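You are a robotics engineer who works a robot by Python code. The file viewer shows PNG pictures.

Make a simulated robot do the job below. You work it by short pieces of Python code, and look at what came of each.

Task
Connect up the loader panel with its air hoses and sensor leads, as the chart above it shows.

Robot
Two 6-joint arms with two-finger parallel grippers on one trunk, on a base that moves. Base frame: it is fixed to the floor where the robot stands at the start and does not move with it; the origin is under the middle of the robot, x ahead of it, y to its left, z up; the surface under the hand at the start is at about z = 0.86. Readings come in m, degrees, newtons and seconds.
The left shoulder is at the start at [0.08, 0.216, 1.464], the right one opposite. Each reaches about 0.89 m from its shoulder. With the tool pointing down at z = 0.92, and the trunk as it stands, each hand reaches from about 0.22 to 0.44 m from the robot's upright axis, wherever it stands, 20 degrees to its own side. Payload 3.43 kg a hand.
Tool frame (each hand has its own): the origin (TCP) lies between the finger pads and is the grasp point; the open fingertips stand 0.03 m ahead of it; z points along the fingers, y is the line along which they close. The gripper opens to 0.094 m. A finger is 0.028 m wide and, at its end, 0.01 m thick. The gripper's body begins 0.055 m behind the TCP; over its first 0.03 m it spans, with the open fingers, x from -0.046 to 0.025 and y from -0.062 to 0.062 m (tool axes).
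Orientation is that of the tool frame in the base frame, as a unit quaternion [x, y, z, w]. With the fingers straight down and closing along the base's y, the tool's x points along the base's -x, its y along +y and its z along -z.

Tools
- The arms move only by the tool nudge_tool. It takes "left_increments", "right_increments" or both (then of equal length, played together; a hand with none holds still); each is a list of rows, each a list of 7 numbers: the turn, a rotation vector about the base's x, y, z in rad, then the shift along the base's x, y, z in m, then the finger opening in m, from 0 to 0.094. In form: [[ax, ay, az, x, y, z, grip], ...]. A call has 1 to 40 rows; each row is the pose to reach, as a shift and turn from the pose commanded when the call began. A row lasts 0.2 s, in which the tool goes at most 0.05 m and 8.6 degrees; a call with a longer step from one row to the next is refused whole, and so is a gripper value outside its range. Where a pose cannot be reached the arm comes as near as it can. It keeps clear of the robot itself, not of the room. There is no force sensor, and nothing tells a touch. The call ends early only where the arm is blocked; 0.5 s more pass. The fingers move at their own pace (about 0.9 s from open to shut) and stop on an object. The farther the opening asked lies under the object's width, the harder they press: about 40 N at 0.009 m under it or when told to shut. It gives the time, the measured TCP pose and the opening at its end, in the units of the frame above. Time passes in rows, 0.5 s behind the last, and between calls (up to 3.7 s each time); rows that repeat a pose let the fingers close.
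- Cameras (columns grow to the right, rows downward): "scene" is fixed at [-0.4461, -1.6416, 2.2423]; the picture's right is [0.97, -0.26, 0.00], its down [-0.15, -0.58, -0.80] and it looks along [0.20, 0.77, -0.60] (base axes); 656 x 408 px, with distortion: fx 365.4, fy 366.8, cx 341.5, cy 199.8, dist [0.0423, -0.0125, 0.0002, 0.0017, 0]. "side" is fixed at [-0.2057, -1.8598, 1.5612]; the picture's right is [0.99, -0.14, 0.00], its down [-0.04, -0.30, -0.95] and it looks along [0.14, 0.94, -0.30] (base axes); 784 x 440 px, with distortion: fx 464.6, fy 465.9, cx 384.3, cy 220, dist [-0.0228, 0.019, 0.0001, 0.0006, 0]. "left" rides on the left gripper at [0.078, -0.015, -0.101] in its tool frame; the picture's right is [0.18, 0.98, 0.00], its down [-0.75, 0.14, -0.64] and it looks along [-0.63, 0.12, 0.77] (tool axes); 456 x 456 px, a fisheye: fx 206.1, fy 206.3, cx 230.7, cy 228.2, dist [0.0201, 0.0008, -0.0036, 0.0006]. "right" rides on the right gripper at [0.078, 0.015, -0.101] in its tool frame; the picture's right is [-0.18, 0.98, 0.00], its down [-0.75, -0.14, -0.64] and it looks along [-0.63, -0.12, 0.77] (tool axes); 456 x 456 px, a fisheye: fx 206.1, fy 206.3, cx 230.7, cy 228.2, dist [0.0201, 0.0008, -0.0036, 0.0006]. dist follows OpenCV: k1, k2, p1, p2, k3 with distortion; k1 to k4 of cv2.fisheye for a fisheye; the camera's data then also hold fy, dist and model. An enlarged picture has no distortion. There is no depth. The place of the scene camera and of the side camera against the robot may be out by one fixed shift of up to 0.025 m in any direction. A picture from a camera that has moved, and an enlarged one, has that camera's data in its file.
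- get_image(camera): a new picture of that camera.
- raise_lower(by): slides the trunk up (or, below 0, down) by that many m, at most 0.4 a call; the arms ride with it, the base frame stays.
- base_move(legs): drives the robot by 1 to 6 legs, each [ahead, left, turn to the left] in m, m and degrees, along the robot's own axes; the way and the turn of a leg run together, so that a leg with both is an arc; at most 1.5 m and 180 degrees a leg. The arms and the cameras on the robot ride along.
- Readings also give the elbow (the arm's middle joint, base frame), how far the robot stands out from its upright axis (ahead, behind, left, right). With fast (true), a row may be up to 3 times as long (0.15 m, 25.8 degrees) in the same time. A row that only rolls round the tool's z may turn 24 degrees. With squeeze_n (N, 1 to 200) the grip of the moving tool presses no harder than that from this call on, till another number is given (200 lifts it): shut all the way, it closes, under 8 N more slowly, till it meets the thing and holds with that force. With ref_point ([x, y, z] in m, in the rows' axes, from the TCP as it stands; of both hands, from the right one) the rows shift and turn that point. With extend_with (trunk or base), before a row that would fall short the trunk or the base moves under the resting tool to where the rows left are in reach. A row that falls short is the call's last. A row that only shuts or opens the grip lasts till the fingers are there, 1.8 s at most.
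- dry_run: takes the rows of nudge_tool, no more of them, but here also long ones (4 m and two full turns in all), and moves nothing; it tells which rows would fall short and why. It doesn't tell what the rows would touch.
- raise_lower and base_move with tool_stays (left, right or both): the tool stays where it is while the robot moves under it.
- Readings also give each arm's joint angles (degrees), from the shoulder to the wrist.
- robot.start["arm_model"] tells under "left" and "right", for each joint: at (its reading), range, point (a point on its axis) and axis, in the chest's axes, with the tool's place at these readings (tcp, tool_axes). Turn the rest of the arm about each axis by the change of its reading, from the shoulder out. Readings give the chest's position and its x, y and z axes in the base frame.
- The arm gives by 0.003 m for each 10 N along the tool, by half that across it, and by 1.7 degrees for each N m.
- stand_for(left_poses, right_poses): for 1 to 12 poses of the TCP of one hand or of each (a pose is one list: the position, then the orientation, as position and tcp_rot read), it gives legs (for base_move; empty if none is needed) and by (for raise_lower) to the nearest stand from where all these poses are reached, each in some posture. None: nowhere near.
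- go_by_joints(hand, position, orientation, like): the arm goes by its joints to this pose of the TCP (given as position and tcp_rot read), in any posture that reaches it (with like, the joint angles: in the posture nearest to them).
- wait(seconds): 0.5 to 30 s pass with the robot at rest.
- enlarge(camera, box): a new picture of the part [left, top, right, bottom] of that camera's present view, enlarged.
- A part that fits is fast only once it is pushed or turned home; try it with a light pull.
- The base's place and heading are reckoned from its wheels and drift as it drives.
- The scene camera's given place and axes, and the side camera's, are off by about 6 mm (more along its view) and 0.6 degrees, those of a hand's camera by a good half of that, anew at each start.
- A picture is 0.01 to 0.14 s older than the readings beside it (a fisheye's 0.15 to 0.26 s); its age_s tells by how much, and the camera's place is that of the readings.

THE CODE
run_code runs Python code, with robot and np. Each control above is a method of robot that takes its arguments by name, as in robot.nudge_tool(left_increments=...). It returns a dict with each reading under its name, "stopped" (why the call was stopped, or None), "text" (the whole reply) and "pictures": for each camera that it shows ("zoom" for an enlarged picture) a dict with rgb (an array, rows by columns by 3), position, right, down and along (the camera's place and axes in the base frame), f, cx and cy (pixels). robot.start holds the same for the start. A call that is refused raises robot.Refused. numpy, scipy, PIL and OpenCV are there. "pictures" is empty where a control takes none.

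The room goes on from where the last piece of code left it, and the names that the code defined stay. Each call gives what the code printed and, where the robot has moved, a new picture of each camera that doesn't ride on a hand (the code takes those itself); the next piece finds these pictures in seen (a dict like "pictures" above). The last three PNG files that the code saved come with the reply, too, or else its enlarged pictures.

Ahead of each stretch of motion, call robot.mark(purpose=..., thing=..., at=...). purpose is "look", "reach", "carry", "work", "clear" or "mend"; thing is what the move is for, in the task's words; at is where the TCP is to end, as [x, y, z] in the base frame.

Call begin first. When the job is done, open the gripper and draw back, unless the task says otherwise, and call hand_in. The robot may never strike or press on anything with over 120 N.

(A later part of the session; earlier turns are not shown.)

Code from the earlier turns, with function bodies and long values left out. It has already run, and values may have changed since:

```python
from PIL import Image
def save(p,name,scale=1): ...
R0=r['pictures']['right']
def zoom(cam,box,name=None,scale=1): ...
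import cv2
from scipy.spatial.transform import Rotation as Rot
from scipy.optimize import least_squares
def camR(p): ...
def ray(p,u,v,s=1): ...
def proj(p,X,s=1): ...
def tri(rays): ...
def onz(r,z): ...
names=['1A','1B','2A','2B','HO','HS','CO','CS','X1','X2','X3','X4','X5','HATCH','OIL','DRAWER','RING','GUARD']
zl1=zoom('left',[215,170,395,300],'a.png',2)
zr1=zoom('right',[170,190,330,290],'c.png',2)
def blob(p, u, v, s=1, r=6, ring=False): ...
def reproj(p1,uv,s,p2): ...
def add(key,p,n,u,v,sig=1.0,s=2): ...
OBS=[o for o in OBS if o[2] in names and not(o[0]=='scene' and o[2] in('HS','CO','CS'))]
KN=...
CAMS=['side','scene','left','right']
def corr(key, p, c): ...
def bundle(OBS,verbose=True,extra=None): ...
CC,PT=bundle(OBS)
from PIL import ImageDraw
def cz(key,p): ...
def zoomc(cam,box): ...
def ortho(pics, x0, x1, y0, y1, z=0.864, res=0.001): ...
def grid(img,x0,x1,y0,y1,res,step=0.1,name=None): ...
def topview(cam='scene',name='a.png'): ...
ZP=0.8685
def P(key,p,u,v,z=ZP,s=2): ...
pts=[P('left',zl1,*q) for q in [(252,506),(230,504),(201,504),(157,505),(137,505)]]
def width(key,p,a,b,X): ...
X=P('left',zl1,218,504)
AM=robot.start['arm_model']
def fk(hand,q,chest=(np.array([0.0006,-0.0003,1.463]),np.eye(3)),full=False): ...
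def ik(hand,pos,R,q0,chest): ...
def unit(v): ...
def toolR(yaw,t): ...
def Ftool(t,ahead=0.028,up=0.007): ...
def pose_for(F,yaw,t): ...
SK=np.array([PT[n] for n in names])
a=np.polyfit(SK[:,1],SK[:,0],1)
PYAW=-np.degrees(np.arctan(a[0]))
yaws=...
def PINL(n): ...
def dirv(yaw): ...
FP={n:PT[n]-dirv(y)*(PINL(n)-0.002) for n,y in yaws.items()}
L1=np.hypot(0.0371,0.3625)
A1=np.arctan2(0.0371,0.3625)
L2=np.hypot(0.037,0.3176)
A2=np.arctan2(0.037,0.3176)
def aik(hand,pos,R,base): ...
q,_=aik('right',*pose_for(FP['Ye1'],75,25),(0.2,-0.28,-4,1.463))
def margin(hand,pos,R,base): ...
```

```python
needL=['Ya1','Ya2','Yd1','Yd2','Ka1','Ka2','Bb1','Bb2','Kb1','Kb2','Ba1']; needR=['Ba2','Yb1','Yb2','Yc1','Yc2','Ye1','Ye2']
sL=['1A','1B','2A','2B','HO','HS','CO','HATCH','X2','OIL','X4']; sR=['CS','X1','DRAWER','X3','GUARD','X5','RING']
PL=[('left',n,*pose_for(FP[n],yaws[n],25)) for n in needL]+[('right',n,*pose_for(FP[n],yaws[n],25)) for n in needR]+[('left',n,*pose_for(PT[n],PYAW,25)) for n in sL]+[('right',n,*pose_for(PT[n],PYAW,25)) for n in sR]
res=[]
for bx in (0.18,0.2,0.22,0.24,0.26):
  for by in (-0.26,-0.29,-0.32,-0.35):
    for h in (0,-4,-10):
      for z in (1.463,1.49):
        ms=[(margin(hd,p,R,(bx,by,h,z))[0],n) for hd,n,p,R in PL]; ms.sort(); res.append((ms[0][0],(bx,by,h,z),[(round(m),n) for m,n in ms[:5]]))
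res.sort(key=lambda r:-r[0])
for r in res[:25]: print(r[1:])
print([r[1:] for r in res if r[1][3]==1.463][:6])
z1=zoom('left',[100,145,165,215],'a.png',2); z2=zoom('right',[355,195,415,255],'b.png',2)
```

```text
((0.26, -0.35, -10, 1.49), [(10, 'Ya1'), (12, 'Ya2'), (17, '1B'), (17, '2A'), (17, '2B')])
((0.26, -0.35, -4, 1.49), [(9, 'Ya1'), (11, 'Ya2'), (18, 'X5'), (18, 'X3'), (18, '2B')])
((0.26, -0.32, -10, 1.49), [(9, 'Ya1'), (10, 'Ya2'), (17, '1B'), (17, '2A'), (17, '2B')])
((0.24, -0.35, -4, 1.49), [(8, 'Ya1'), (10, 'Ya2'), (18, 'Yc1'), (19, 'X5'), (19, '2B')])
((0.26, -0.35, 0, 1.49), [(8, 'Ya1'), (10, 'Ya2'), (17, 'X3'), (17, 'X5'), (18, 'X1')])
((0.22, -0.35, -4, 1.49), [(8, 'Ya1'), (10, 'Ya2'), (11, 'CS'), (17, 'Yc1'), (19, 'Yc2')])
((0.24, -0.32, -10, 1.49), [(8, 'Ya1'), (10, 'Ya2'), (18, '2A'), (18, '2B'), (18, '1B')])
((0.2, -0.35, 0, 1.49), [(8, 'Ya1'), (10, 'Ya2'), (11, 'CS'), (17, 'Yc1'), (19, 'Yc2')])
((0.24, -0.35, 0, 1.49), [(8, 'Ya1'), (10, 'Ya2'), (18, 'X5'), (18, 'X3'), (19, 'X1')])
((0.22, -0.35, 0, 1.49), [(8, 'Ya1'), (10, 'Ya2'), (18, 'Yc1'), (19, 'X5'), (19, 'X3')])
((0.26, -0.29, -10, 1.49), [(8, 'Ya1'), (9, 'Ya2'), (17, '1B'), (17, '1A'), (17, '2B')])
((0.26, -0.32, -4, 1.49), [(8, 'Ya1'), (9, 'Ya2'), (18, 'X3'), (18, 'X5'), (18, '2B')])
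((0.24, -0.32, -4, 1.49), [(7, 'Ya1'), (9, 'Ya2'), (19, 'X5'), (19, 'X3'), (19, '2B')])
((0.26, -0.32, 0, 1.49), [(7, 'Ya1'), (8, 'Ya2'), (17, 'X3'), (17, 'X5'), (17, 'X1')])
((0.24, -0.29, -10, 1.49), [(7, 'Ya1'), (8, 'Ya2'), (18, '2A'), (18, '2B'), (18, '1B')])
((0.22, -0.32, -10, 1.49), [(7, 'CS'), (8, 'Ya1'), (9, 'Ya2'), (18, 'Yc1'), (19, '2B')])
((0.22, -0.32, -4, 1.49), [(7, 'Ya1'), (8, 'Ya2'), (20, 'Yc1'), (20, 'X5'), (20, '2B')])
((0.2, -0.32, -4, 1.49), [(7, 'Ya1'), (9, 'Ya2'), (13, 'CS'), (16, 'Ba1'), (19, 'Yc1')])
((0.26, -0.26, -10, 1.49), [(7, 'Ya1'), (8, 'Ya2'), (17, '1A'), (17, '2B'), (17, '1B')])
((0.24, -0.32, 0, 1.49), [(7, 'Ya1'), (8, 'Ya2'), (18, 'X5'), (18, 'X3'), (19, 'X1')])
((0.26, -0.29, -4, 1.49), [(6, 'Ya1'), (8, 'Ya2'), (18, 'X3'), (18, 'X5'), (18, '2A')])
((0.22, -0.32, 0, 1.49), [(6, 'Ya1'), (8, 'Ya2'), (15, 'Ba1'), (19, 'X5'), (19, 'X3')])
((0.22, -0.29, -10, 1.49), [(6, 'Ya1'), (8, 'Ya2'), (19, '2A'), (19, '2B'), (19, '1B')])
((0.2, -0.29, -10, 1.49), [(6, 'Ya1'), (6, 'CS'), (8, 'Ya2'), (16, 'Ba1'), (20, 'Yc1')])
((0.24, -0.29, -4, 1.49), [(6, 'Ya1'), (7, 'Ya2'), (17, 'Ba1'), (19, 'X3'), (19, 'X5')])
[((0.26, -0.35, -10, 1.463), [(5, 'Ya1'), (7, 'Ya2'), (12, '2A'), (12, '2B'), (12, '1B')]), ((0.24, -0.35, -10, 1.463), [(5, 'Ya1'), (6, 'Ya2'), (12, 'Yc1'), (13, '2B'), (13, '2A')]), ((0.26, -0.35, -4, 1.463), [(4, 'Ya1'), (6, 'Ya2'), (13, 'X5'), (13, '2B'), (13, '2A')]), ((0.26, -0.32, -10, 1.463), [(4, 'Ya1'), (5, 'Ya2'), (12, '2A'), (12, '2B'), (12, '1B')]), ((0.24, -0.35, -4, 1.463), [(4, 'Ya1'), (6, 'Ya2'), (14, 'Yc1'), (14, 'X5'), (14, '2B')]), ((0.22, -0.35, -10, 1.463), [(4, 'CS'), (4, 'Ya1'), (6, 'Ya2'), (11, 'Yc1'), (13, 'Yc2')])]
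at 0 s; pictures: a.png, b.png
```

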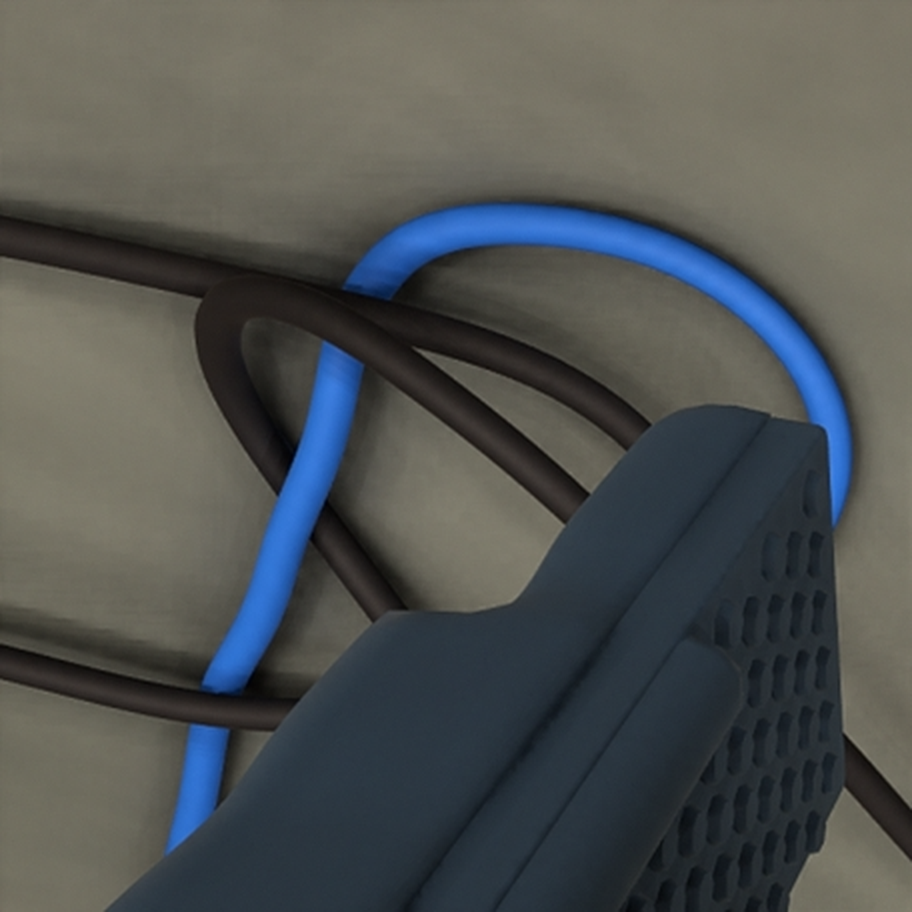

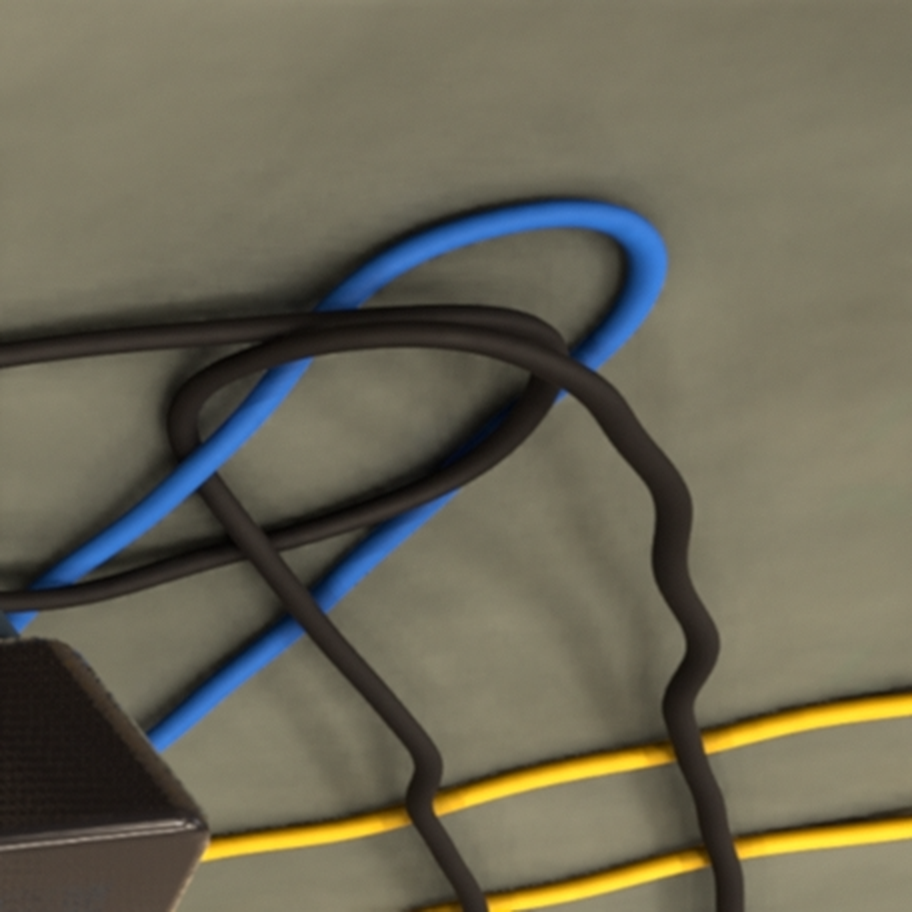

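```python
p,R=pose_for(FP['Ka2'],32,25)
robot.mark(purpose='reach',thing='black air hose',at=p.tolist())
r=robot.base_move(legs=[[0.23,-0.31,-4.2]])
print(r['text']); print(r['pictures'].keys())
RD=r
L1p=robot.get_image(camera='left')['pictures']['left']; R1p=robot.get_image(camera='right')['pictures']['right']
save(L1p,'a.png',2); save(R1p,'b.png',2)
```

```text
t: 3.2
left_position: [0.6741, -0.4086, 0.9997]
left_tcp_rot: [0.034, 0.999, 0.001, -0.001]
left_width: 0.0942
left_joint angles: [-35.4, 18.8, 0.0, 90.9, 0.0, -109.7, 35.4]
left_elbow: [0.4324, -0.2086, 1.1312]
right_position: [0.5662, -0.7617, 0.9989]
right_tcp_rot: [0.034, 0.999, -0.001, 0.0]
right_width: 0.0942
right_joint angles: [33.8, 2.2, 0.0, 113.0, 0.0, -115.2, -33.8]
right_elbow: [0.3261, -0.576, 1.1022]
trunk travel left (down, up): [-0.795, 0.045]
robot x, y, heading: [0.2225, -0.322, -3.8]
stands out: [0.512, 0.368, 0.356, 0.475]
chest position: [0.2227, -0.326, 1.4632]
chest axes: [[0.9977, -0.0677, -0.0007], [0.0677, 0.9977, 0.0006], [0.0006, -0.0007, 1.0]]
dict_keys([])
at 3 s; pictures: scene, side, a.png, b.png
```

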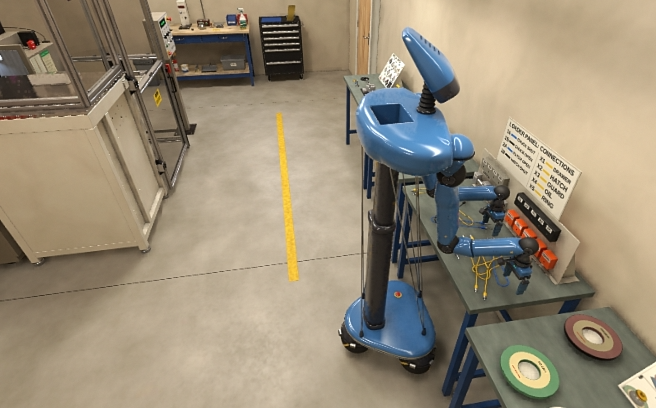

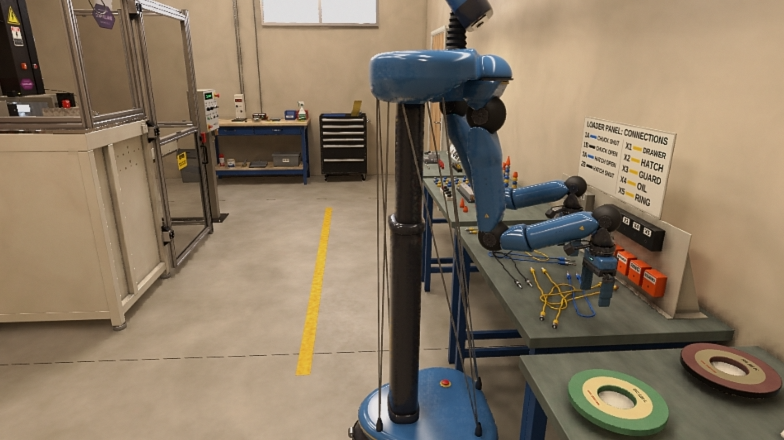

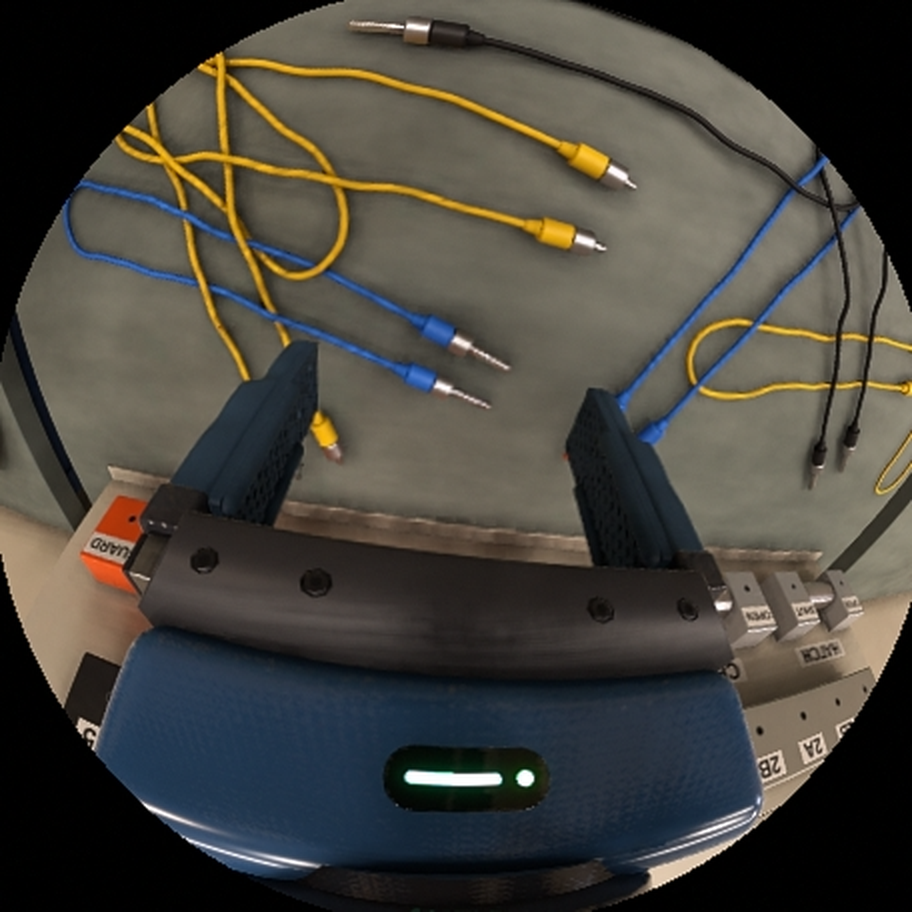

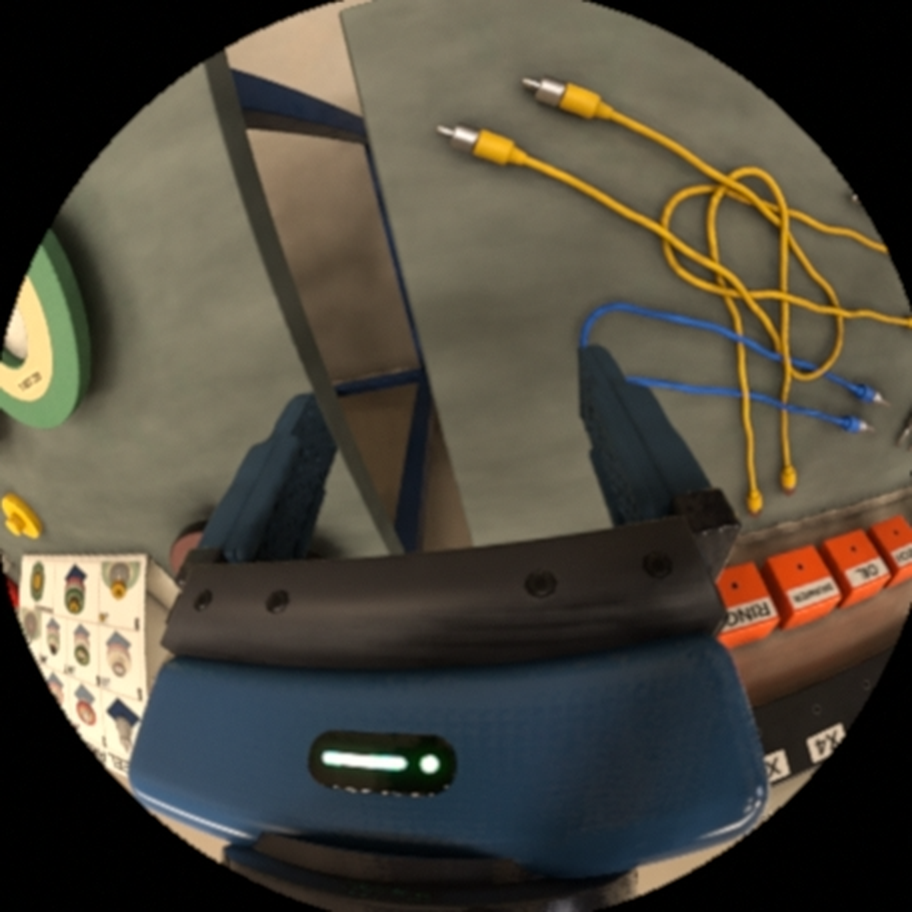

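```python
def full(cam): return robot.get_image(camera=cam)['pictures'][cam]
def zoom_at(cam,X,half,fp=None):
    # enlarge round world point X; half in pixels of the full picture. returns raw zoom dict
    fp=fp or full(cam); u,v=proj(CW(cam,fp),X)[0]; H,W=fp['rgb'].shape[:2]
    hx=half*W/H
    b=[max(0,u-hx),max(0,v-half),min(W,u+hx),min(H,v+half)]
    return zoom(cam,[int(round(x)) for x in b])
ODO=np.zeros(3) # world = Rz(ODO[2]) about base centre + shift
BC=np.array([0.2225,-0.322,0])
def odoRT(o=None):
    o=ODO if o is None else o; R=Rot.from_euler('z',o[2]).as_matrix(); return R,BC-R@BC+np.array([o[0],o[1],0])
def CW(cam,p,c=None,o=None):
    q=corr(cam,p,CC[cam] if c is None else c)
    if cam in('left','right'):
        R,t=odoRT(o); q['position']=R@q['position']+t
        for k in('right','down','along'): q[k]=R@q[k]
    return q
def virt(p,X,fov,size=600,up=(0,0,1),aspect=1.0):
    # virtual pinhole picture looking at X; fov = width in m at X
    o=np.array(p['position']); a=unit(X-o); rt=unit(np.cross(a,up)); dn=np.cross(a,rt); f=size*np.linalg.norm(X-o)/fov
    Hh=int(size*aspect); q=dict(position=o,right=rt,down=dn,along=a,f=f,cx=(size-1)/2,cy=(Hh-1)/2)
    vv,uu=np.mgrid[:Hh,:size]; D=((uu-q['cx'])/f)[...,None]*rt+((vv-q['cy'])/f)[...,None]*dn+a
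    uv=proj(p,o+D.reshape(-1,3)).reshape(Hh,size,2).astype(np.float32)
    q['rgb']=cv2.remap(p['rgb'],uv[...,0],uv[...,1],cv2.INTER_CUBIC); return q
def sheet(ims,name,cols=None):
    ims=[Image.fromarray(i) if isinstance(i,np.ndarray) else i for i in ims]; cols=cols or len(ims); w=max(i.width for i in ims); h=max(i.height for i in ims)
    S=Image.new('RGB',(w*cols,h*((len(ims)+cols-1)//cols)))
    for k,i in enumerate(ims): S.paste(i,((k%cols)*w,(k//cols)*h))
    S.save(name)
def cross(im,uv,col=(0,255,0),r=8,txt=None):
    d=ImageDraw.Draw(im); u,v=uv
    for a,b in(((-r,0),(-3,0)),((3,0),(r,0)),((0,-r),(0,-3)),((0,3),(0,r))): d.line([(u+a[0],v+a[1]),(u+b[0],v+b[1])],fill=col)
    if txt: d.text((u+r,v+r),txt,fill=col)
V={}; ims=[]
for cam,fp,ns in(('left',L1p,['GUARD','CO','HS','HO','2B','2A','1B','Kb2','Ye1','Ye2','Ba1','Ba2','Ka1','Ka2']),('right',R1p,['RING','DRAWER','OIL','HATCH','X4','X3','Yc1','Yc2'])):
    for n in ns:
        z=zoom_at(cam,PT[n],16,fp); v=virt(CW(cam,z),PT[n],0.04,240,up=(0,0,1) if n in names else (1,0,0)); V[cam,n]=(z,v)
        im=Image.fromarray(v['rgb']); cross(im,(119.5,119.5)); ImageDraw.Draw(im).text((3,3),cam+' '+n,fill=(0,255,255)); ims.append(im)
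sheet(ims,'a.png',6)
```

```text
at 3 s; pictures: a.png
```

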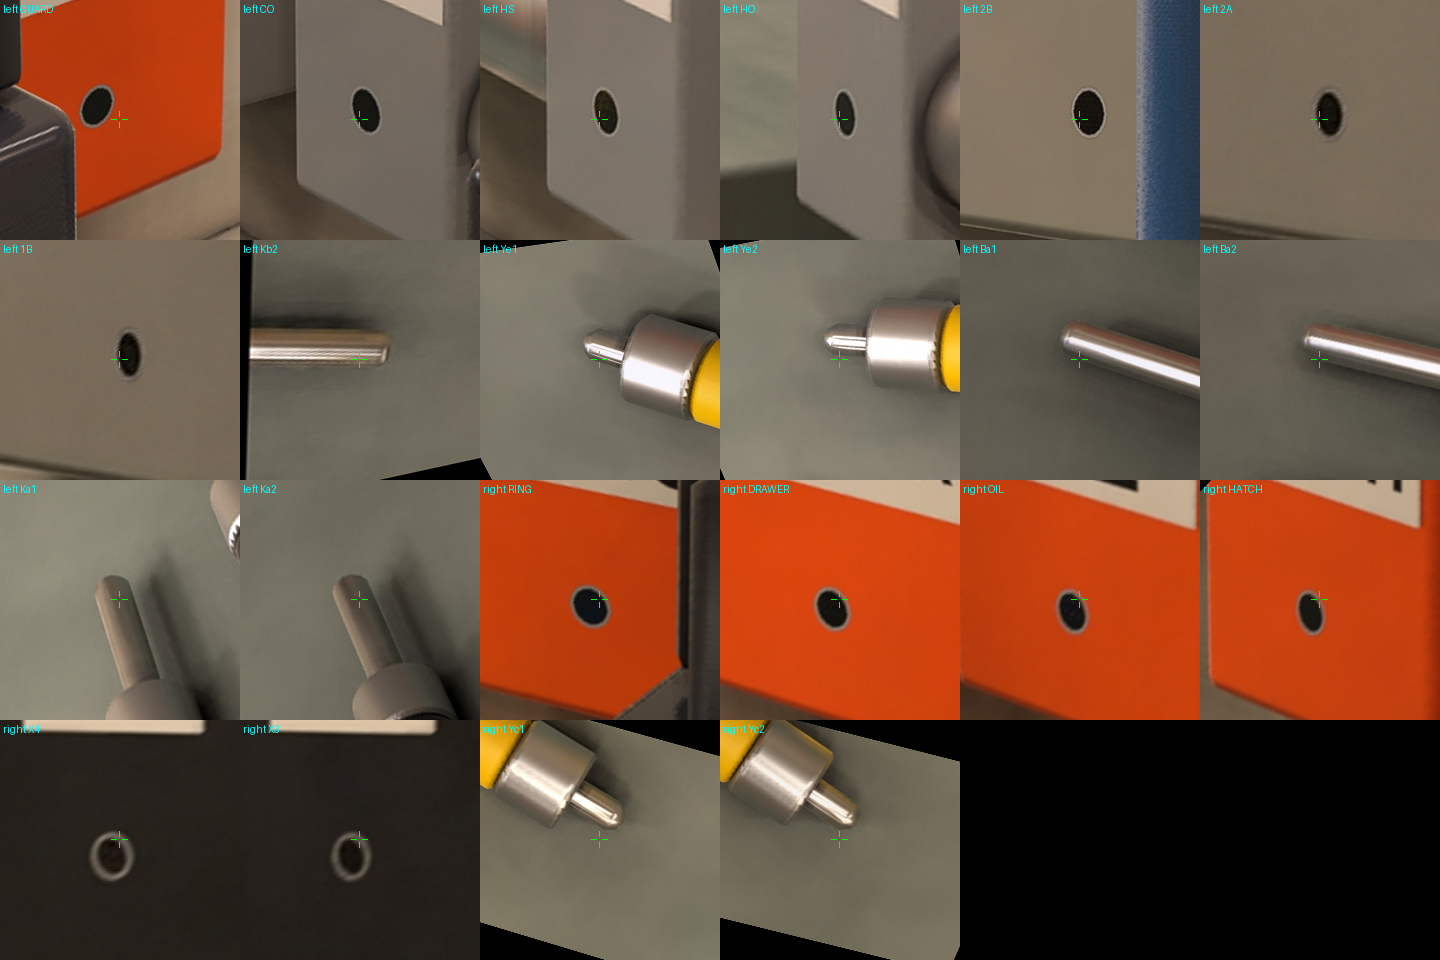

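```python
def sock_px(v,n,uv=(None,None),r=34):
    # socket centre in a virtual picture: ellipse fitted to the dark hole
    g=cv2.GaussianBlur(v['rgb'].astype(np.float32).mean(2),(0,0),1.0)
    u0,v0=uv
    if n[0]=='X':
        yy,xx=np.mgrid[:g.shape[0],:g.shape[1]]; m=np.hypot(xx-u0,yy-v0)<r; bg=np.median(g[m]); w=(g>bg+0.35*(g[m].max()-bg))&m
        pts=np.c_[xx[w],yy[w]].astype(np.float32); hull=cv2.convexHull(pts); M=cv2.moments(hull); return M['m10']/M['m00'],M['m01']/M['m00']
    c=g[int(v0)-2:int(v0)+3,int(u0)-2:int(u0)+3].mean(); yy,xx=np.mgrid[:g.shape[0],:g.shape[1]]; d=np.hypot(xx-u0,yy-v0); bg=np.median(g[(d>r)&(d<r+5)])
    nl,lab,st,cen=cv2.connectedComponentsWithStats(((g<(c+bg)/2)&(d<r)).astype(np.uint8)); return tuple(cen[lab[int(v0),int(u0)]])
OB2=[]
def addv(stop,cam,n,uv,sig=0.0003):
    z,v=V[cam,n]; o,d=ray(v,*uv); q=proj(CW(cam,z),o+d)[0]; dist=np.linalg.norm(PT[n]-o)
    dd=camR(z).T@ray(z,*q)[1]; OB2.append((stop,cam,z,n,dd,sig/dist))
g={('left','GUARD'):(97,106),('left','CO'):(126,110),('left','HS'):(126,112),('left','HO'):(125,113),('left','2B'):(128,112),('left','2A'):(128,114),('left','1B'):(129,114),('right','RING'):(110,127),('right','DRAWER'):(112,129),('right','OIL'):(112,131),('right','HATCH'):(111,132),('right','X4'):(112,136),('right','X3'):(111,136)}
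for (cam,n),uv in g.items():
    q=sock_px(V[cam,n][1],n,uv); print(n,np.round(q,1),end='; '); addv(1,cam,n,q,0.0002)
for (cam,n),uv in {('left','Kb2'):(138,108),('left','Ye1'):(115,104),('left','Ye2'):(117,99),('left','Ba1'):(113,98),('left','Ba2'):(116,101),('left','Ka1'):(112,110),('left','Ka2'):(110,109),('right','Yc1'):(131,96),('right','Yc2'):(125,96)}.items(): addv(1,cam,n,uv,0.0006)
OB1=[(0,key,p,n,camR(p).T@ray(p,u,v)[1],s/p['f']*(abs(ray(p,u,v)[1]@p['along']))**1.5) for key,p,n,u,v,s in OBS]
def bundle2(OB):
    pn=sorted({o[3] for o in OB}); idx={n:i for i,n in enumerate(pn)}; X0=np.array([PT[n] for n in pn])
    st=sorted({(o[0],o[1]) for o in OB if o[1] in('left','right')}); si={s:i for i,s in enumerate(st)}
    tips=[n for n in pn if n not in names and n not in KN and n[0] in 'YKB']
    base={}
    for o in OB: base.setdefault((o[0],o[1]),o[2])
    def f(x):
        C=x[:24].reshape(4,6); od=x[24:27]; N=x[27:27+6*len(st)].reshape(-1,6); X=x[27+6*len(st):].reshape(-1,3); r=[]; cams={}
        for (s,k),p in base.items():
            c=C[CAMS.index(k)]+(N[si[s,k]] if (s,k) in si else 0); q=CW(k,p,c,od if s>0 else np.zeros(3)); cams[s,k]=(q['position'],camR(q))
        for s,k,p,n,d,sg in OB:
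            o,R=cams[s,k]; e=R.T@(X[idx[n]]-o); r.append((e/np.linalg.norm(e)-d)/sg)
        for i in (0,1): r+=[C[i,:3]/0.008,C[i,3:]/0.018]
        for i in (2,3): r+=[C[i,:3]/0.005,C[i,3:]/0.003]
        r+=[(N[:,:3]/0.002).ravel(),(N[:,3:]/0.0006).ravel(),od/0.02]
        for n in KN: r.append((X[idx[n]]-KN[n])/0.001)
        for grp,s in ((names[:4]+names[8:13],0.0001),(names[4:8]+names[13:],0.0001),(tips,0.0005)):
            z=np.array([X[idx[n]][2] for n in grp]); r.append((z-z.mean())/s)
        S=np.array([X[idx[n]] for n in names]); a=np.polyfit(S[:,1],S[:,0],1); r.append((S[:,0]-np.polyval(a,S[:,1]))/0.0001)
        return np.concatenate(r)
    sol=least_squares(f,np.r_[np.concatenate([CC[k] for k in CAMS]),ODO,np.zeros(6*len(st)),X0.ravel()],loss='soft_l1',f_scale=2.0,x_scale=0.001,max_nfev=30)
    x=sol.x; C=x[:24].reshape(4,6); res=sol.fun[:3*len(OB)].reshape(-1,3); print('rms',np.sqrt((res**2).sum(1).mean()/2))
    for o,r in zip(OB,res):
        if np.linalg.norm(r)>2.5: print('  big',o[0],o[1],o[3],r)
    for k,c in zip(CAMS,C): print(k,np.degrees(c[:3]),c[3:])
    print('odo',x[24:26],np.degrees(x[26])); N=x[27:27+6*len(st)].reshape(-1,6)
    for s,n in zip(st,N): print(s,np.degrees(n[:3]),n[3:])
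    X=x[27+6*len(st):].reshape(-1,3)
    return dict(zip(CAMS,C)),x[24:27],{n:X[idx[n]] for n in pn}
CCn,ODOn,PTn=bundle2(OB1+OB2)
for n in names+['Ka1','Ka2','Kb1','Kb2']: print(n,PTn[n],PTn[n]-PT[n])
for cam,p in(('left',L1p),('right',R1p)):
    Rt=Rot.from_quat(RD[cam+'_tcp_rot']).as_matrix(); print(Rt.T@(p['position']-np.array(RD[cam+'_position'])),(Rt.T@camR(p)).T.ravel())
print(RD['left_tcp_rot'],RD['left_position'])
```

```text
GUARD [ 96.5 105.9]; CO [125.7 110.3]; HS [125.6 111.8]; HO [124.8 113.3]; 2B [128.4 112.4]; 2A [128.8 113.8]; 1B [128.8 114.2]; RING [110.  126.2]; DRAWER [111.7 128.6]; OIL [111.8 131.4]; HATCH [110.2 132.4]; X4 [111.4 135.8]; X3 [110.8 136.1]; rms 0.3576173309140019
side [-0.1853  0.1153 -0.149 ] [ 0.0003 -0.0187 -0.0103]
scene [-0.1033 -0.501  -0.4134] [-0.0002 -0.0145 -0.0087]
left [-0.1178  0.0633  0.008 ] [ 0.0006 -0.002   0.0039]
right [ 0.1796  0.0089 -0.0929] [ 0.0006 -0.0023  0.0029]
odo [-0.0027  0.002 ] -0.30739559508412106
(0, 'left') [ 0.0196 -0.0247  0.006 ] [-0.0001  0.0004 -0.    ]
(0, 'right') [ 0.0974  0.0276 -0.1277] [ 0.0001 -0.0006  0.0002]
(1, 'left') [-0.0385  0.035  -0.0047] [ 0.0002 -0.0005  0.0001]
(1, 'right') [-0.0647 -0.0262  0.1069] [-0.0001  0.0005 -0.0001]
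1A [0.8731 0.0177 1.0668] [-0.0001  0.0002  0.0002]
1B [ 0.8687 -0.0419  1.0668] [-0.0002  0.0001  0.0002]
2A [ 0.8643 -0.1018  1.0668] [-0.0002  0.0001  0.0002]
2B [ 0.8599 -0.1616  1.0668] [-0.0002  0.0001  0.0002]
HO [0.8775 0.0772 0.9319] [0.0002 0.0006 0.    ]
HS [ 0.8694 -0.0323  0.9319] [0.     0.0005 0.0001]
CO [ 0.8635 -0.1121  0.9319] [0.     0.0005 0.0001]
CS [ 0.8554 -0.2219  0.9319] [-0.      0.0004  0.    ]
X1 [ 0.8451 -0.3613  1.0668] [-0.      0.0004 -0.0001]
X2 [ 0.8407 -0.4211  1.0668] [ 0.      0.0005 -0.0001]
X3 [ 0.8362 -0.4809  1.0668] [ 0.0001  0.0006 -0.0001]
X4 [ 0.8319 -0.5407  1.0668] [-0.0001  0.0003 -0.    ]
X5 [ 0.8275 -0.6006  1.0668] [-0.0003  0.0002 -0.    ]
HATCH [ 0.8471 -0.3338  0.9319] [ 0.0003  0.0007 -0.    ]
OIL [ 0.8413 -0.4134  0.9319] [-0.      0.0004 -0.    ]
DRAWER [ 0.8354 -0.4931  0.9319] [-0.      0.0004 -0.    ]
RING [ 0.8295 -0.573   0.9319] [ 0.      0.0005 -0.    ]
GUARD [ 0.8236 -0.6528  0.9318] [0.     0.0005 0.    ]
Ka1 [ 0.7577 -0.0005  0.8684] [0.     0.0005 0.0002]
Ka2 [ 0.7848 -0.0324  0.8685] [0.0003 0.0009 0.0001]
Kb1 [ 0.4774 -0.4832  0.8684] [-0.0002 -0.0002  0.0003]
Kb2 [ 0.5179 -0.4795  0.8688] [-0.0005 -0.0007  0.0004]
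[ 0.0772 -0.0145 -0.1008] [ 0.1841  0.983   0.003  -0.7535  0.1429 -0.6418 -0.6313  0.1158  0.7669]
[ 0.0777  0.0148 -0.1009] [-0.1821  0.9834 -0.0009 -0.7551 -0.1405 -0.6405 -0.6299 -0.1159  0.7681]
[0.034, 0.999, 0.001, -0.001] [0.6741, -0.4086, 0.9997]
at 3 s; pictures: none, as the robot has not moved
```

```python
CC,ODO,PT=CCn,ODOn,PTn
SK=np.array([PT[n] for n in names]); a=np.polyfit(SK[:,1],SK[:,0],1); PYAW=-np.degrees(np.arctan(a[0])); U=dirv(PYAW); LAT=dirv(PYAW+90); UP=np.array([0,0,1.])
def zoomw(cam,X,half,fp=None): return CW(cam,zoom_at(cam,X,half,fp))
def axisview(p,F,yaw,res=0.0001,ext=(-0.05,0.04),w=0.014,z=None):
    u=dirv(yaw); l=dirv(yaw+90); a=np.arange(ext[0],ext[1],res); b=np.arange(w,-w,-res)
    G=np.array(F)+a[None,:,None]*u+b[:,None,None]*l; uv=proj(p,G.reshape(-1,3)).reshape(len(b),len(a),2).astype(np.float32)
    im=Image.fromarray(cv2.remap(p['rgb'],uv[...,0],uv[...,1],cv2.INTER_CUBIC)); d=ImageDraw.Draw(im)
    for k in range(int(ext[0]*1000),int(ext[1]*1000)):
        x=(k/1000-ext[0])/res; d.line([(x,0),(x,14 if k%5==0 else 6)],fill=(0,255,0))
        if k%10==0: d.text((x+2,14),str(k),fill=(0,255,0))
    for k in range(-12,13): y=(w-k/1000)/res; d.line([(0,y),(14 if k%5==0 else 6,y)],fill=(0,255,0))
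    return im
ims=[]
for n in('Ye2','Ye1','Ba1','Ba2'):
    F=PT[n]-dirv(yaws[n])*(PINL(n)-0.002); z=zoomw('left',F-0.005*dirv(yaws[n]),32,L1p); ims.append(axisview(z,F,yaws[n]))
sheet(ims,'a.png',1)
```

```text
at 3 s; pictures: a.png
```

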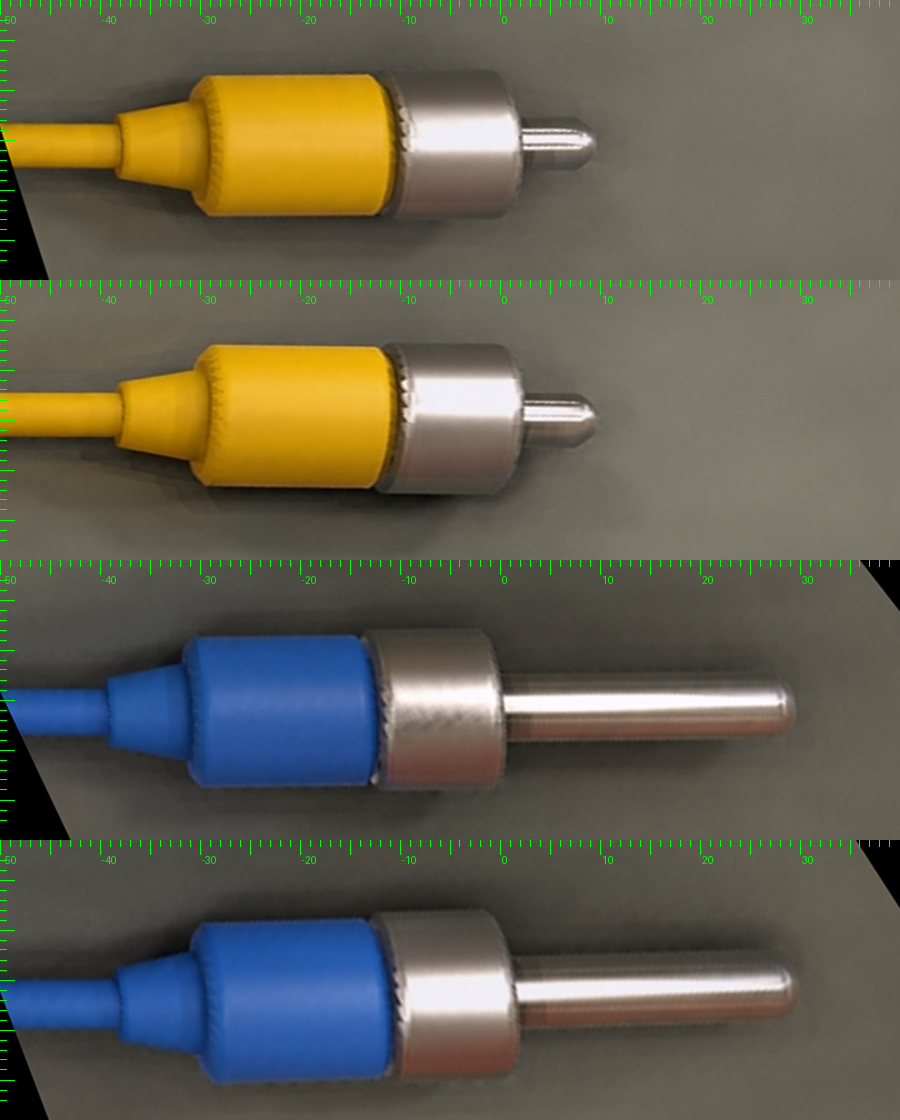

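```python
from scipy.optimize import minimize
from scipy.ndimage import map_coordinates, gaussian_filter1d
def axis_u(yaw,pitch=0): y,p=np.radians([yaw,pitch]); return np.array([np.cos(y)*np.cos(p),np.sin(y)*np.cos(p),np.sin(p)])
def contours(F,u,o,air):
    pl,pr=(0.029,0.003) if air else (0.009,0.0025)
    vdir=unit(F-0.012*u-o); s=unit(np.cross(u,vdir)); t=np.cross(s,u); t=t if t@vdir<0 else -t   # t: towards the camera
    C=[]; behind=u@vdir>0
    def line(a0,a1,r0,r1,n):
        k=np.linspace(0,1,n)[:,None]
        for sg in(1,-1): C.append(F+(a0+(a1-a0)*k)*u+sg*s*(r0+(r1-r0)*k))
    def arc(a,r,sg=1,n=13,span=75):
        k=np.radians(np.linspace(-span,span,n))[:,None]; C.append(F+a*u+r*(np.sin(k)*s+sg*np.cos(k)*t))
    hid=(0.0073*abs(u@vdir)/max(0.2,abs(t@vdir))) if behind else 0
    if pl-0.002>hid*0.8+0.001: line(hid*0.8+0.0005,pl-0.002,pr,pr,14 if air else 5)
    line(-0.0115,-0.001,0.0073,0.0073,9); line(-0.029,-0.013,0.007,0.007,12); line(-0.0375,-0.032,0.0029,0.0041,5)
    arc(-0.0123,0.007)
    if behind: arc(-0.0003,0.0071); arc(-0.0297,0.0068,-1,span=80)
    else: arc(-0.0297,0.0068); arc(-0.0003,0.0071,-1)
    return C
def draw_plug(im,v,F,u,air,col=(0,255,0)):
    d=ImageDraw.Draw(im)
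    for c in contours(F,u,v['position'],air): d.line([tuple(x) for x in proj(v,c)],fill=col)
    cross(im,proj(v,F+u*(0.029 if air else 0.009))[0],(255,0,255),6)
def edge_scorer(v,sig):
    lab=cv2.cvtColor(v['rgb'],cv2.COLOR_RGB2LAB).astype(np.float32); lab[...,0]=45*np.log(lab[...,0]+15)
    g=cv2.GaussianBlur(lab,(0,0),sig); gx=cv2.Sobel(g,cv2.CV_32F,1,0)/8*sig; gy=cv2.Sobel(g,cv2.CV_32F,0,1)/8*sig
    def sc(C):
        uv=[proj(v,c) for c in C]; tg=np.concatenate([np.gradient(x,axis=0) for x in uv]); uv=np.concatenate(uv).astype(np.float32); tg/=np.linalg.norm(tg,axis=1)[:,None]+1e-9
        a=cv2.remap(gx,uv[None,:,0],uv[None,:,1],cv2.INTER_LINEAR)[0]; b=cv2.remap(gy,uv[None,:,0],uv[None,:,1],cv2.INTER_LINEAR)[0]
        n=np.linalg.norm(-tg[:,1:]*a+tg[:,:1]*b,axis=1); return np.mean(np.sqrt(n+0.3))
    return sc
def fit_table(p,F,yaw,air,rng=0.004,size=500,z=None,pitch=0):
    F=np.array([F[0],F[1],ZP if z is None else z]); v=virt(p,F-0.008*dirv(yaw),0.09,size,up=(1,0,0) if abs(unit(F-p['position'])[2])>0.9 else (0,0,1))
    def C(x): return contours(F+np.array([x[0],x[1],0])*0.001,axis_u(yaw+x[2]*3,pitch),v['position'],air)
    s1=edge_scorer(v,4); g=np.linspace(-rng,rng,7)*1000
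    cand=sorted([(-s1(C((a,b,c))),a,b,c) for a in g for b in g for c in(-2.5,0,2.5)])[:4]; best=None; s2=edge_scorer(v,1.5)
    for c in cand:
        x=np.array(c[1:])
        for s,st in((s1,0.7),(s2,0.3)): r=minimize(lambda x:-s(C(x)),x,method='Nelder-Mead',options=dict(initial_simplex=np.vstack([x,x+np.eye(3)*st]),xatol=0.02,fatol=1e-4)); x=r.x
        if best is None or r.fun<best[0]: best=(r.fun,x)
    x=best[1]; F=F+np.array([x[0],x[1],0])*0.001; yaw=yaw+x[2]*3; im=Image.fromarray(v['rgb']); draw_plug(im,v,F,axis_u(yaw,pitch),air)
    return F,yaw,im
# ---- motion ----
TILT=25
def w2r(p,R): Ro,t=odoRT(); return Ro.T@(p-t),Ro.T@R
def r2w(p,R): Ro,t=odoRT(); return Ro@p+t,Ro@R
MN={'left':(np.array([0.0775,-0.015,-0.101]),np.array([[0.1853,0.9827,0],[-0.7533,0.1421,-0.6421],[-0.6310,0.1190,0.7666]]).T),
    'right':(np.array([0.0775,0.015,-0.101]),np.array([[-0.1853,0.9827,0],[-0.7533,-0.1421,-0.6421],[-0.6310,-0.1190,0.7666]]).T)}
def tool_from_cam(h,p):
    R=Rot.from_matrix(camR(p)@MN[h][1].T).as_matrix(); return np.array(p['position'])-R@MN[h][0],R
CMD={}; GRIP={'left':0.094,'right':0.094}
for h,p in(('left',L1p),('right',R1p)):
    a,R=tool_from_cam(h,p); CMD[h]=((a+np.array(RD[h+'_position']))/2,R); print(h,a,RD[h+'_position'],Rot.from_matrix(R).as_euler('ZYX',degrees=True))
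def yt(R): # yaw, tilt of a tool orientation
    y=R[:,1]; yaw=np.degrees(np.arctan2(-y[0],y[1])); return yaw,np.degrees(np.arctan2(R[:,2]@dirv(yaw),-R[2,2]))
def cur(h):
    p,R=r2w(*CMD[h]); y,t=yt(R); return p+R@Ftool(TILT),y,t
def plan(h,wps,smooth=0.03,vmax=0.042,wmax=7.5,acc=0.016,vend=0.004,ref=None):
    # wps: (F world, yaw, tilt, grip) for the plug-face point; returns list of (tcp world, R, grip)
    ft=Ftool(TILT) if ref is None else ref
    p0,R0=r2w(*CMD[h]); y0,t0=yt(R0); Rres=toolR(y0,t0).T@R0
    K=[np.r_[p0+R0@ft,y0,t0,GRIP[h]]]+[np.r_[w[0],w[1],w[2],w[3]] for w in wps]; K=np.array(K)
    K[0,3]+=360*round((YAWC.get(h,y0)-y0)/360)
    sc=np.array([1,1,1,vmax/wmax,vmax/wmax,0]); d=np.r_[0,np.cumsum(np.maximum(np.linalg.norm(np.diff(K,axis=0)*sc,axis=1),1e-5))]
    n=max(20,int(d[-1]/0.001)); s=np.linspace(0,d[-1],n); Q=np.array([np.interp(s,d,K[:,i]) for i in range(6)]).T
    if smooth and len(K)>2:
        m=min(n-1,int(3*smooth/(d[-1]/n))); E=np.vstack([2*Q[0]-Q[m:0:-1],Q,2*Q[-1]-Q[-2:-m-2:-1]]); Q=gaussian_filter1d(E,min(m/3,smooth/(d[-1]/n)),axis=0,truncate=3)[m:m+n]; Q[0]=K[0]; Q[-1]=K[-1]
    Rs=[toolR(q[3],q[4]) for q in Q]; T=np.array([q[:3]-R@ft for q,R in zip(Q,Rs)])
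    ds=np.maximum(np.maximum(np.linalg.norm(np.diff(T,axis=0),axis=1),np.linalg.norm(np.diff(Q[:,:3],axis=0),axis=1)),np.linalg.norm(np.diff(Q[:,3:5],axis=0),axis=1)*vmax/wmax)+1e-9; S=np.r_[0,np.cumsum(ds)]
    Sm=(S[1:]+S[:-1])/2; vel=np.minimum(vmax,np.minimum(np.sqrt(vend**2+2*acc*Sm),np.sqrt(vend**2+2*acc*0.6*(S[-1]-Sm)))); tt=np.r_[0,np.cumsum(ds/vel)]
    N=max(1,int(np.ceil(tt[-1]))); out=[]
    for k in range(1,N+1):
        q=np.array([np.interp(tt[-1]*k/N,tt,Q[:,i]) for i in range(6)]); R=toolR(q[3],q[4])@Rot.from_rotvec(Rot.from_matrix(Rres).as_rotvec()*(1-k/N)).as_matrix(); out.append((q[:3]-R@ft,R,float(np.clip(q[5],0,0.094)),q[3]))
    return out
YAWC={}
def rows_of(h,poses):
    p0,R0=CMD[h]; rows=[]
    for x in poses:
        p,R=w2r(x[0],x[1]); rows.append([float(v) for v in np.r_[Rot.from_matrix(R@R0.T).as_rotvec(),p-p0,x[2]]])
    return rows
def basenow(): return (RD['chest position'][0],RD['chest position'][1],RD['robot x, y, heading'][2],RD['chest position'][2])
def check(h,poses):
    ms=[margin(h,*w2r(x[0],x[1]),basenow()) for x in poses]; k=int(np.argmin([m[0] for m in ms]))
    print(h,len(poses),'rows; least joint margin',round(ms[k][0],1),'at row',k,None if ms[k][1] is None else np.round(ms[k][1]))
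    r=robot.dry_run(**{h+'_increments':rows_of(h,poses)[:40]}); print(r['text']); return r
def go(quiet=False,**kw):
    global RD
    opts={k:kw.pop(k) for k in list(kw) if k not in('left','right')}
    n=max(len(v) for v in kw.values()); kw={h:list(v)+[v[-1]]*(n-len(v)) for h,v in kw.items()}
    assert n<=40
    r=robot.nudge_tool(**{h+'_increments':rows_of(h,v) for h,v in kw.items()},**opts); RD=r
    for h,v in kw.items():
        CMD[h]=w2r(v[-1][0],v[-1][1]); GRIP[h]=v[-1][2]; YAWC[h]=v[-1][3]
        R=Rot.from_quat(r[h+'_tcp_rot']).as_matrix(); e=np.array(r[h+'_position'])-CMD[h][0]
        print(h,'t',r['t'],'err mm',np.round(e*1000,1),'deg',np.round(np.degrees(Rot.from_matrix(R@CMD[h][1].T).as_rotvec()),2),'width',r[h+'_width'],'q',r[h+'_joint angles'],'chest z',r['chest position'][2],'stopped',r['stopped'])
    if r['stopped'] or not quiet: print(r['text'])
    return r
ims=[]; PG={}
for n in('Ye2','Ba1','Ka2','Ka1'):
    F=PT[n]-dirv(yaws[n])*(PINL(n)-0.002); F,y,im=fit_table(zoomw('left',F,32 if n[0]!='K' else 18,L1p),F,yaws[n],n[0]!='Y',size=400); PG[n]=(F,y); print(n,F,y); ims.append(im)
sheet(ims,'a.png')
F,y=PG['Ka2']
PATH=plan('left',[(F+[0,0,0.045],y,TILT,0.032)]); check('left',PATH)
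```

```text
left [ 0.6744 -0.4085  0.9994] [0.6741, -0.4086, 0.9997] [ 176.0226   -0.1129 -179.9396]
right [ 0.5659 -0.7615  0.9987] [0.5662, -0.7617, 0.9989] [ 176.2903   -0.1103 -179.9593]
Ye2 [ 0.6252 -0.3426  0.8685] 83.33813206492205
Ba1 [ 0.6981 -0.4014  0.8685] 65.57121559491077
Ka2 [ 0.7625 -0.0513  0.8685] 23.692107517884917
Ka1 [ 0.7351 -0.0155  0.8685] 24.316400360976004
left 12 rows; least joint margin 5.5 at row 0 [ -34.   17.    0.   93.   -0. -110.   35.]
every row is in reach
at 3 s; pictures: scene, side, a.png
```

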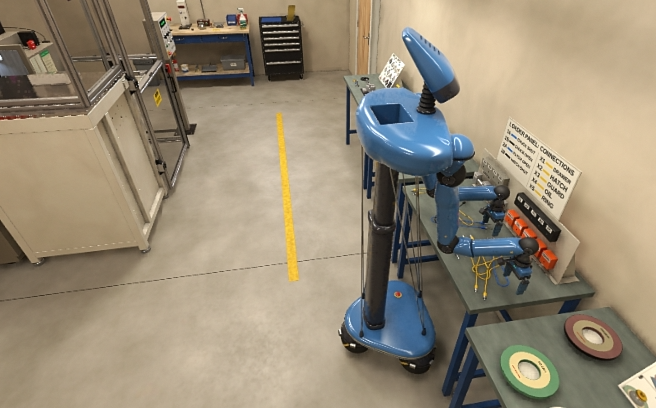

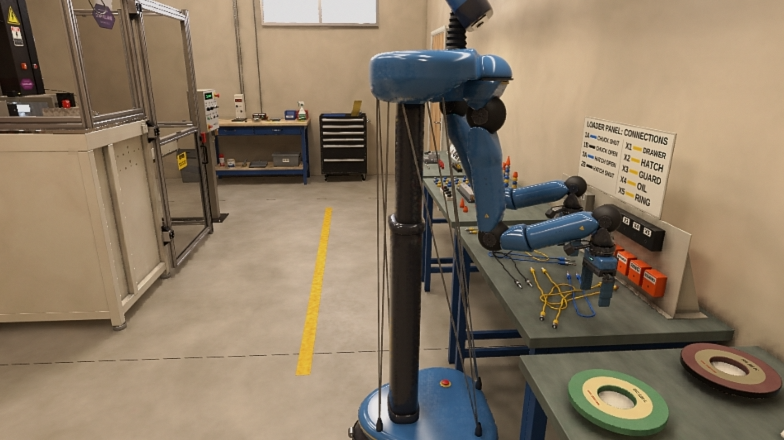

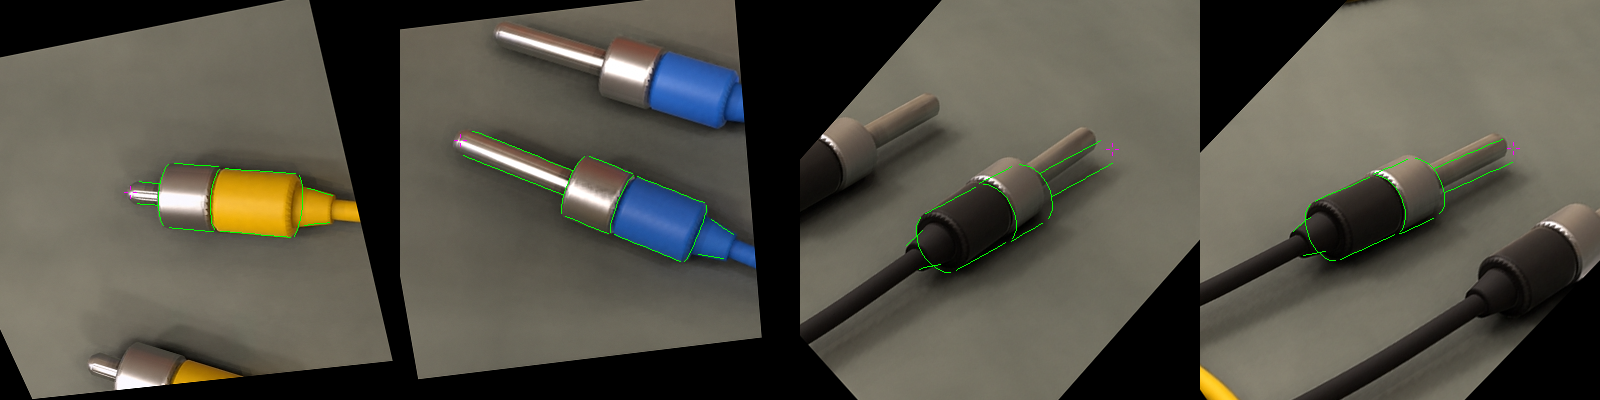

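```python
for h in CMD: CMD[h]=(CMD[h][0],toolR(-3.85,0))
F=PT['Ka2']-dirv(33)*0.027; y=33; PG['Ka2']=(F,y)
robot.mark(purpose='reach',thing='black air hose plug',at=pose_for(F,y,TILT)[0].tolist())
PATH=plan('left',[(F+[0,0,0.04],y,TILT,0.032)])
r=go(left=PATH)
fp=full('left'); save(fp,'b.png',2)
z=zoomw('left',F,30,fp); F2,y2,im=fit_table(z,F,y,True,rng=0.002,size=700); print(F2,y2,F2-F); im.save('a.png')
print(tool_from_cam('left',fp)[0]-CMD['left'][0])
```

```text
left t 6.4 err mm [-0.2  0.2 -1.3] deg [ 0.07  0.2  -0.07] width 0.0362 q [4.9, -0.5, 0.0, 100.6, -13.4, -79.0, 32.4] chest z 1.4638 stopped None
t: 6.4
left_position: [0.7398, -0.0614, 0.9333]
left_tcp_rot: [-0.279, 0.936, 0.063, 0.206]
left_width: 0.0362
left_joint angles: [4.9, -0.5, 0.0, 100.6, -13.4, -79.0, 32.4]
left_elbow: [0.3504, -0.1141, 1.0993]
right_position: [0.5667, -0.7611, 0.999]
right_tcp_rot: [0.034, 0.999, -0.001, 0.0]
right_width: 0.0942
right_joint angles: [33.8, 2.2, 0.0, 113.0, 0.0, -115.2, -33.8]
right_elbow: [0.3261, -0.576, 1.1022]
left joints allow a turn about the tool's z of: [200.0, -140.0]
trunk travel left (down, up): [-0.795, 0.045]
robot x, y, heading: [0.2224, -0.3219, -3.8]
stands out: [0.537, 0.368, 0.356, 0.475]
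chest position: [0.2209, -0.3257, 1.4638]
chest axes: [[0.9977, -0.0676, -0.0002], [0.0676, 0.9977, 0.0001], [0.0002, -0.0001, 1.0]]
[ 0.7601 -0.0478  0.8685] 31.36299997246808 [-0.0021 -0.0007  0.    ]
[-0.      0.0006 -0.0013]
at 6 s; pictures: scene, side, b.png, a.png
```

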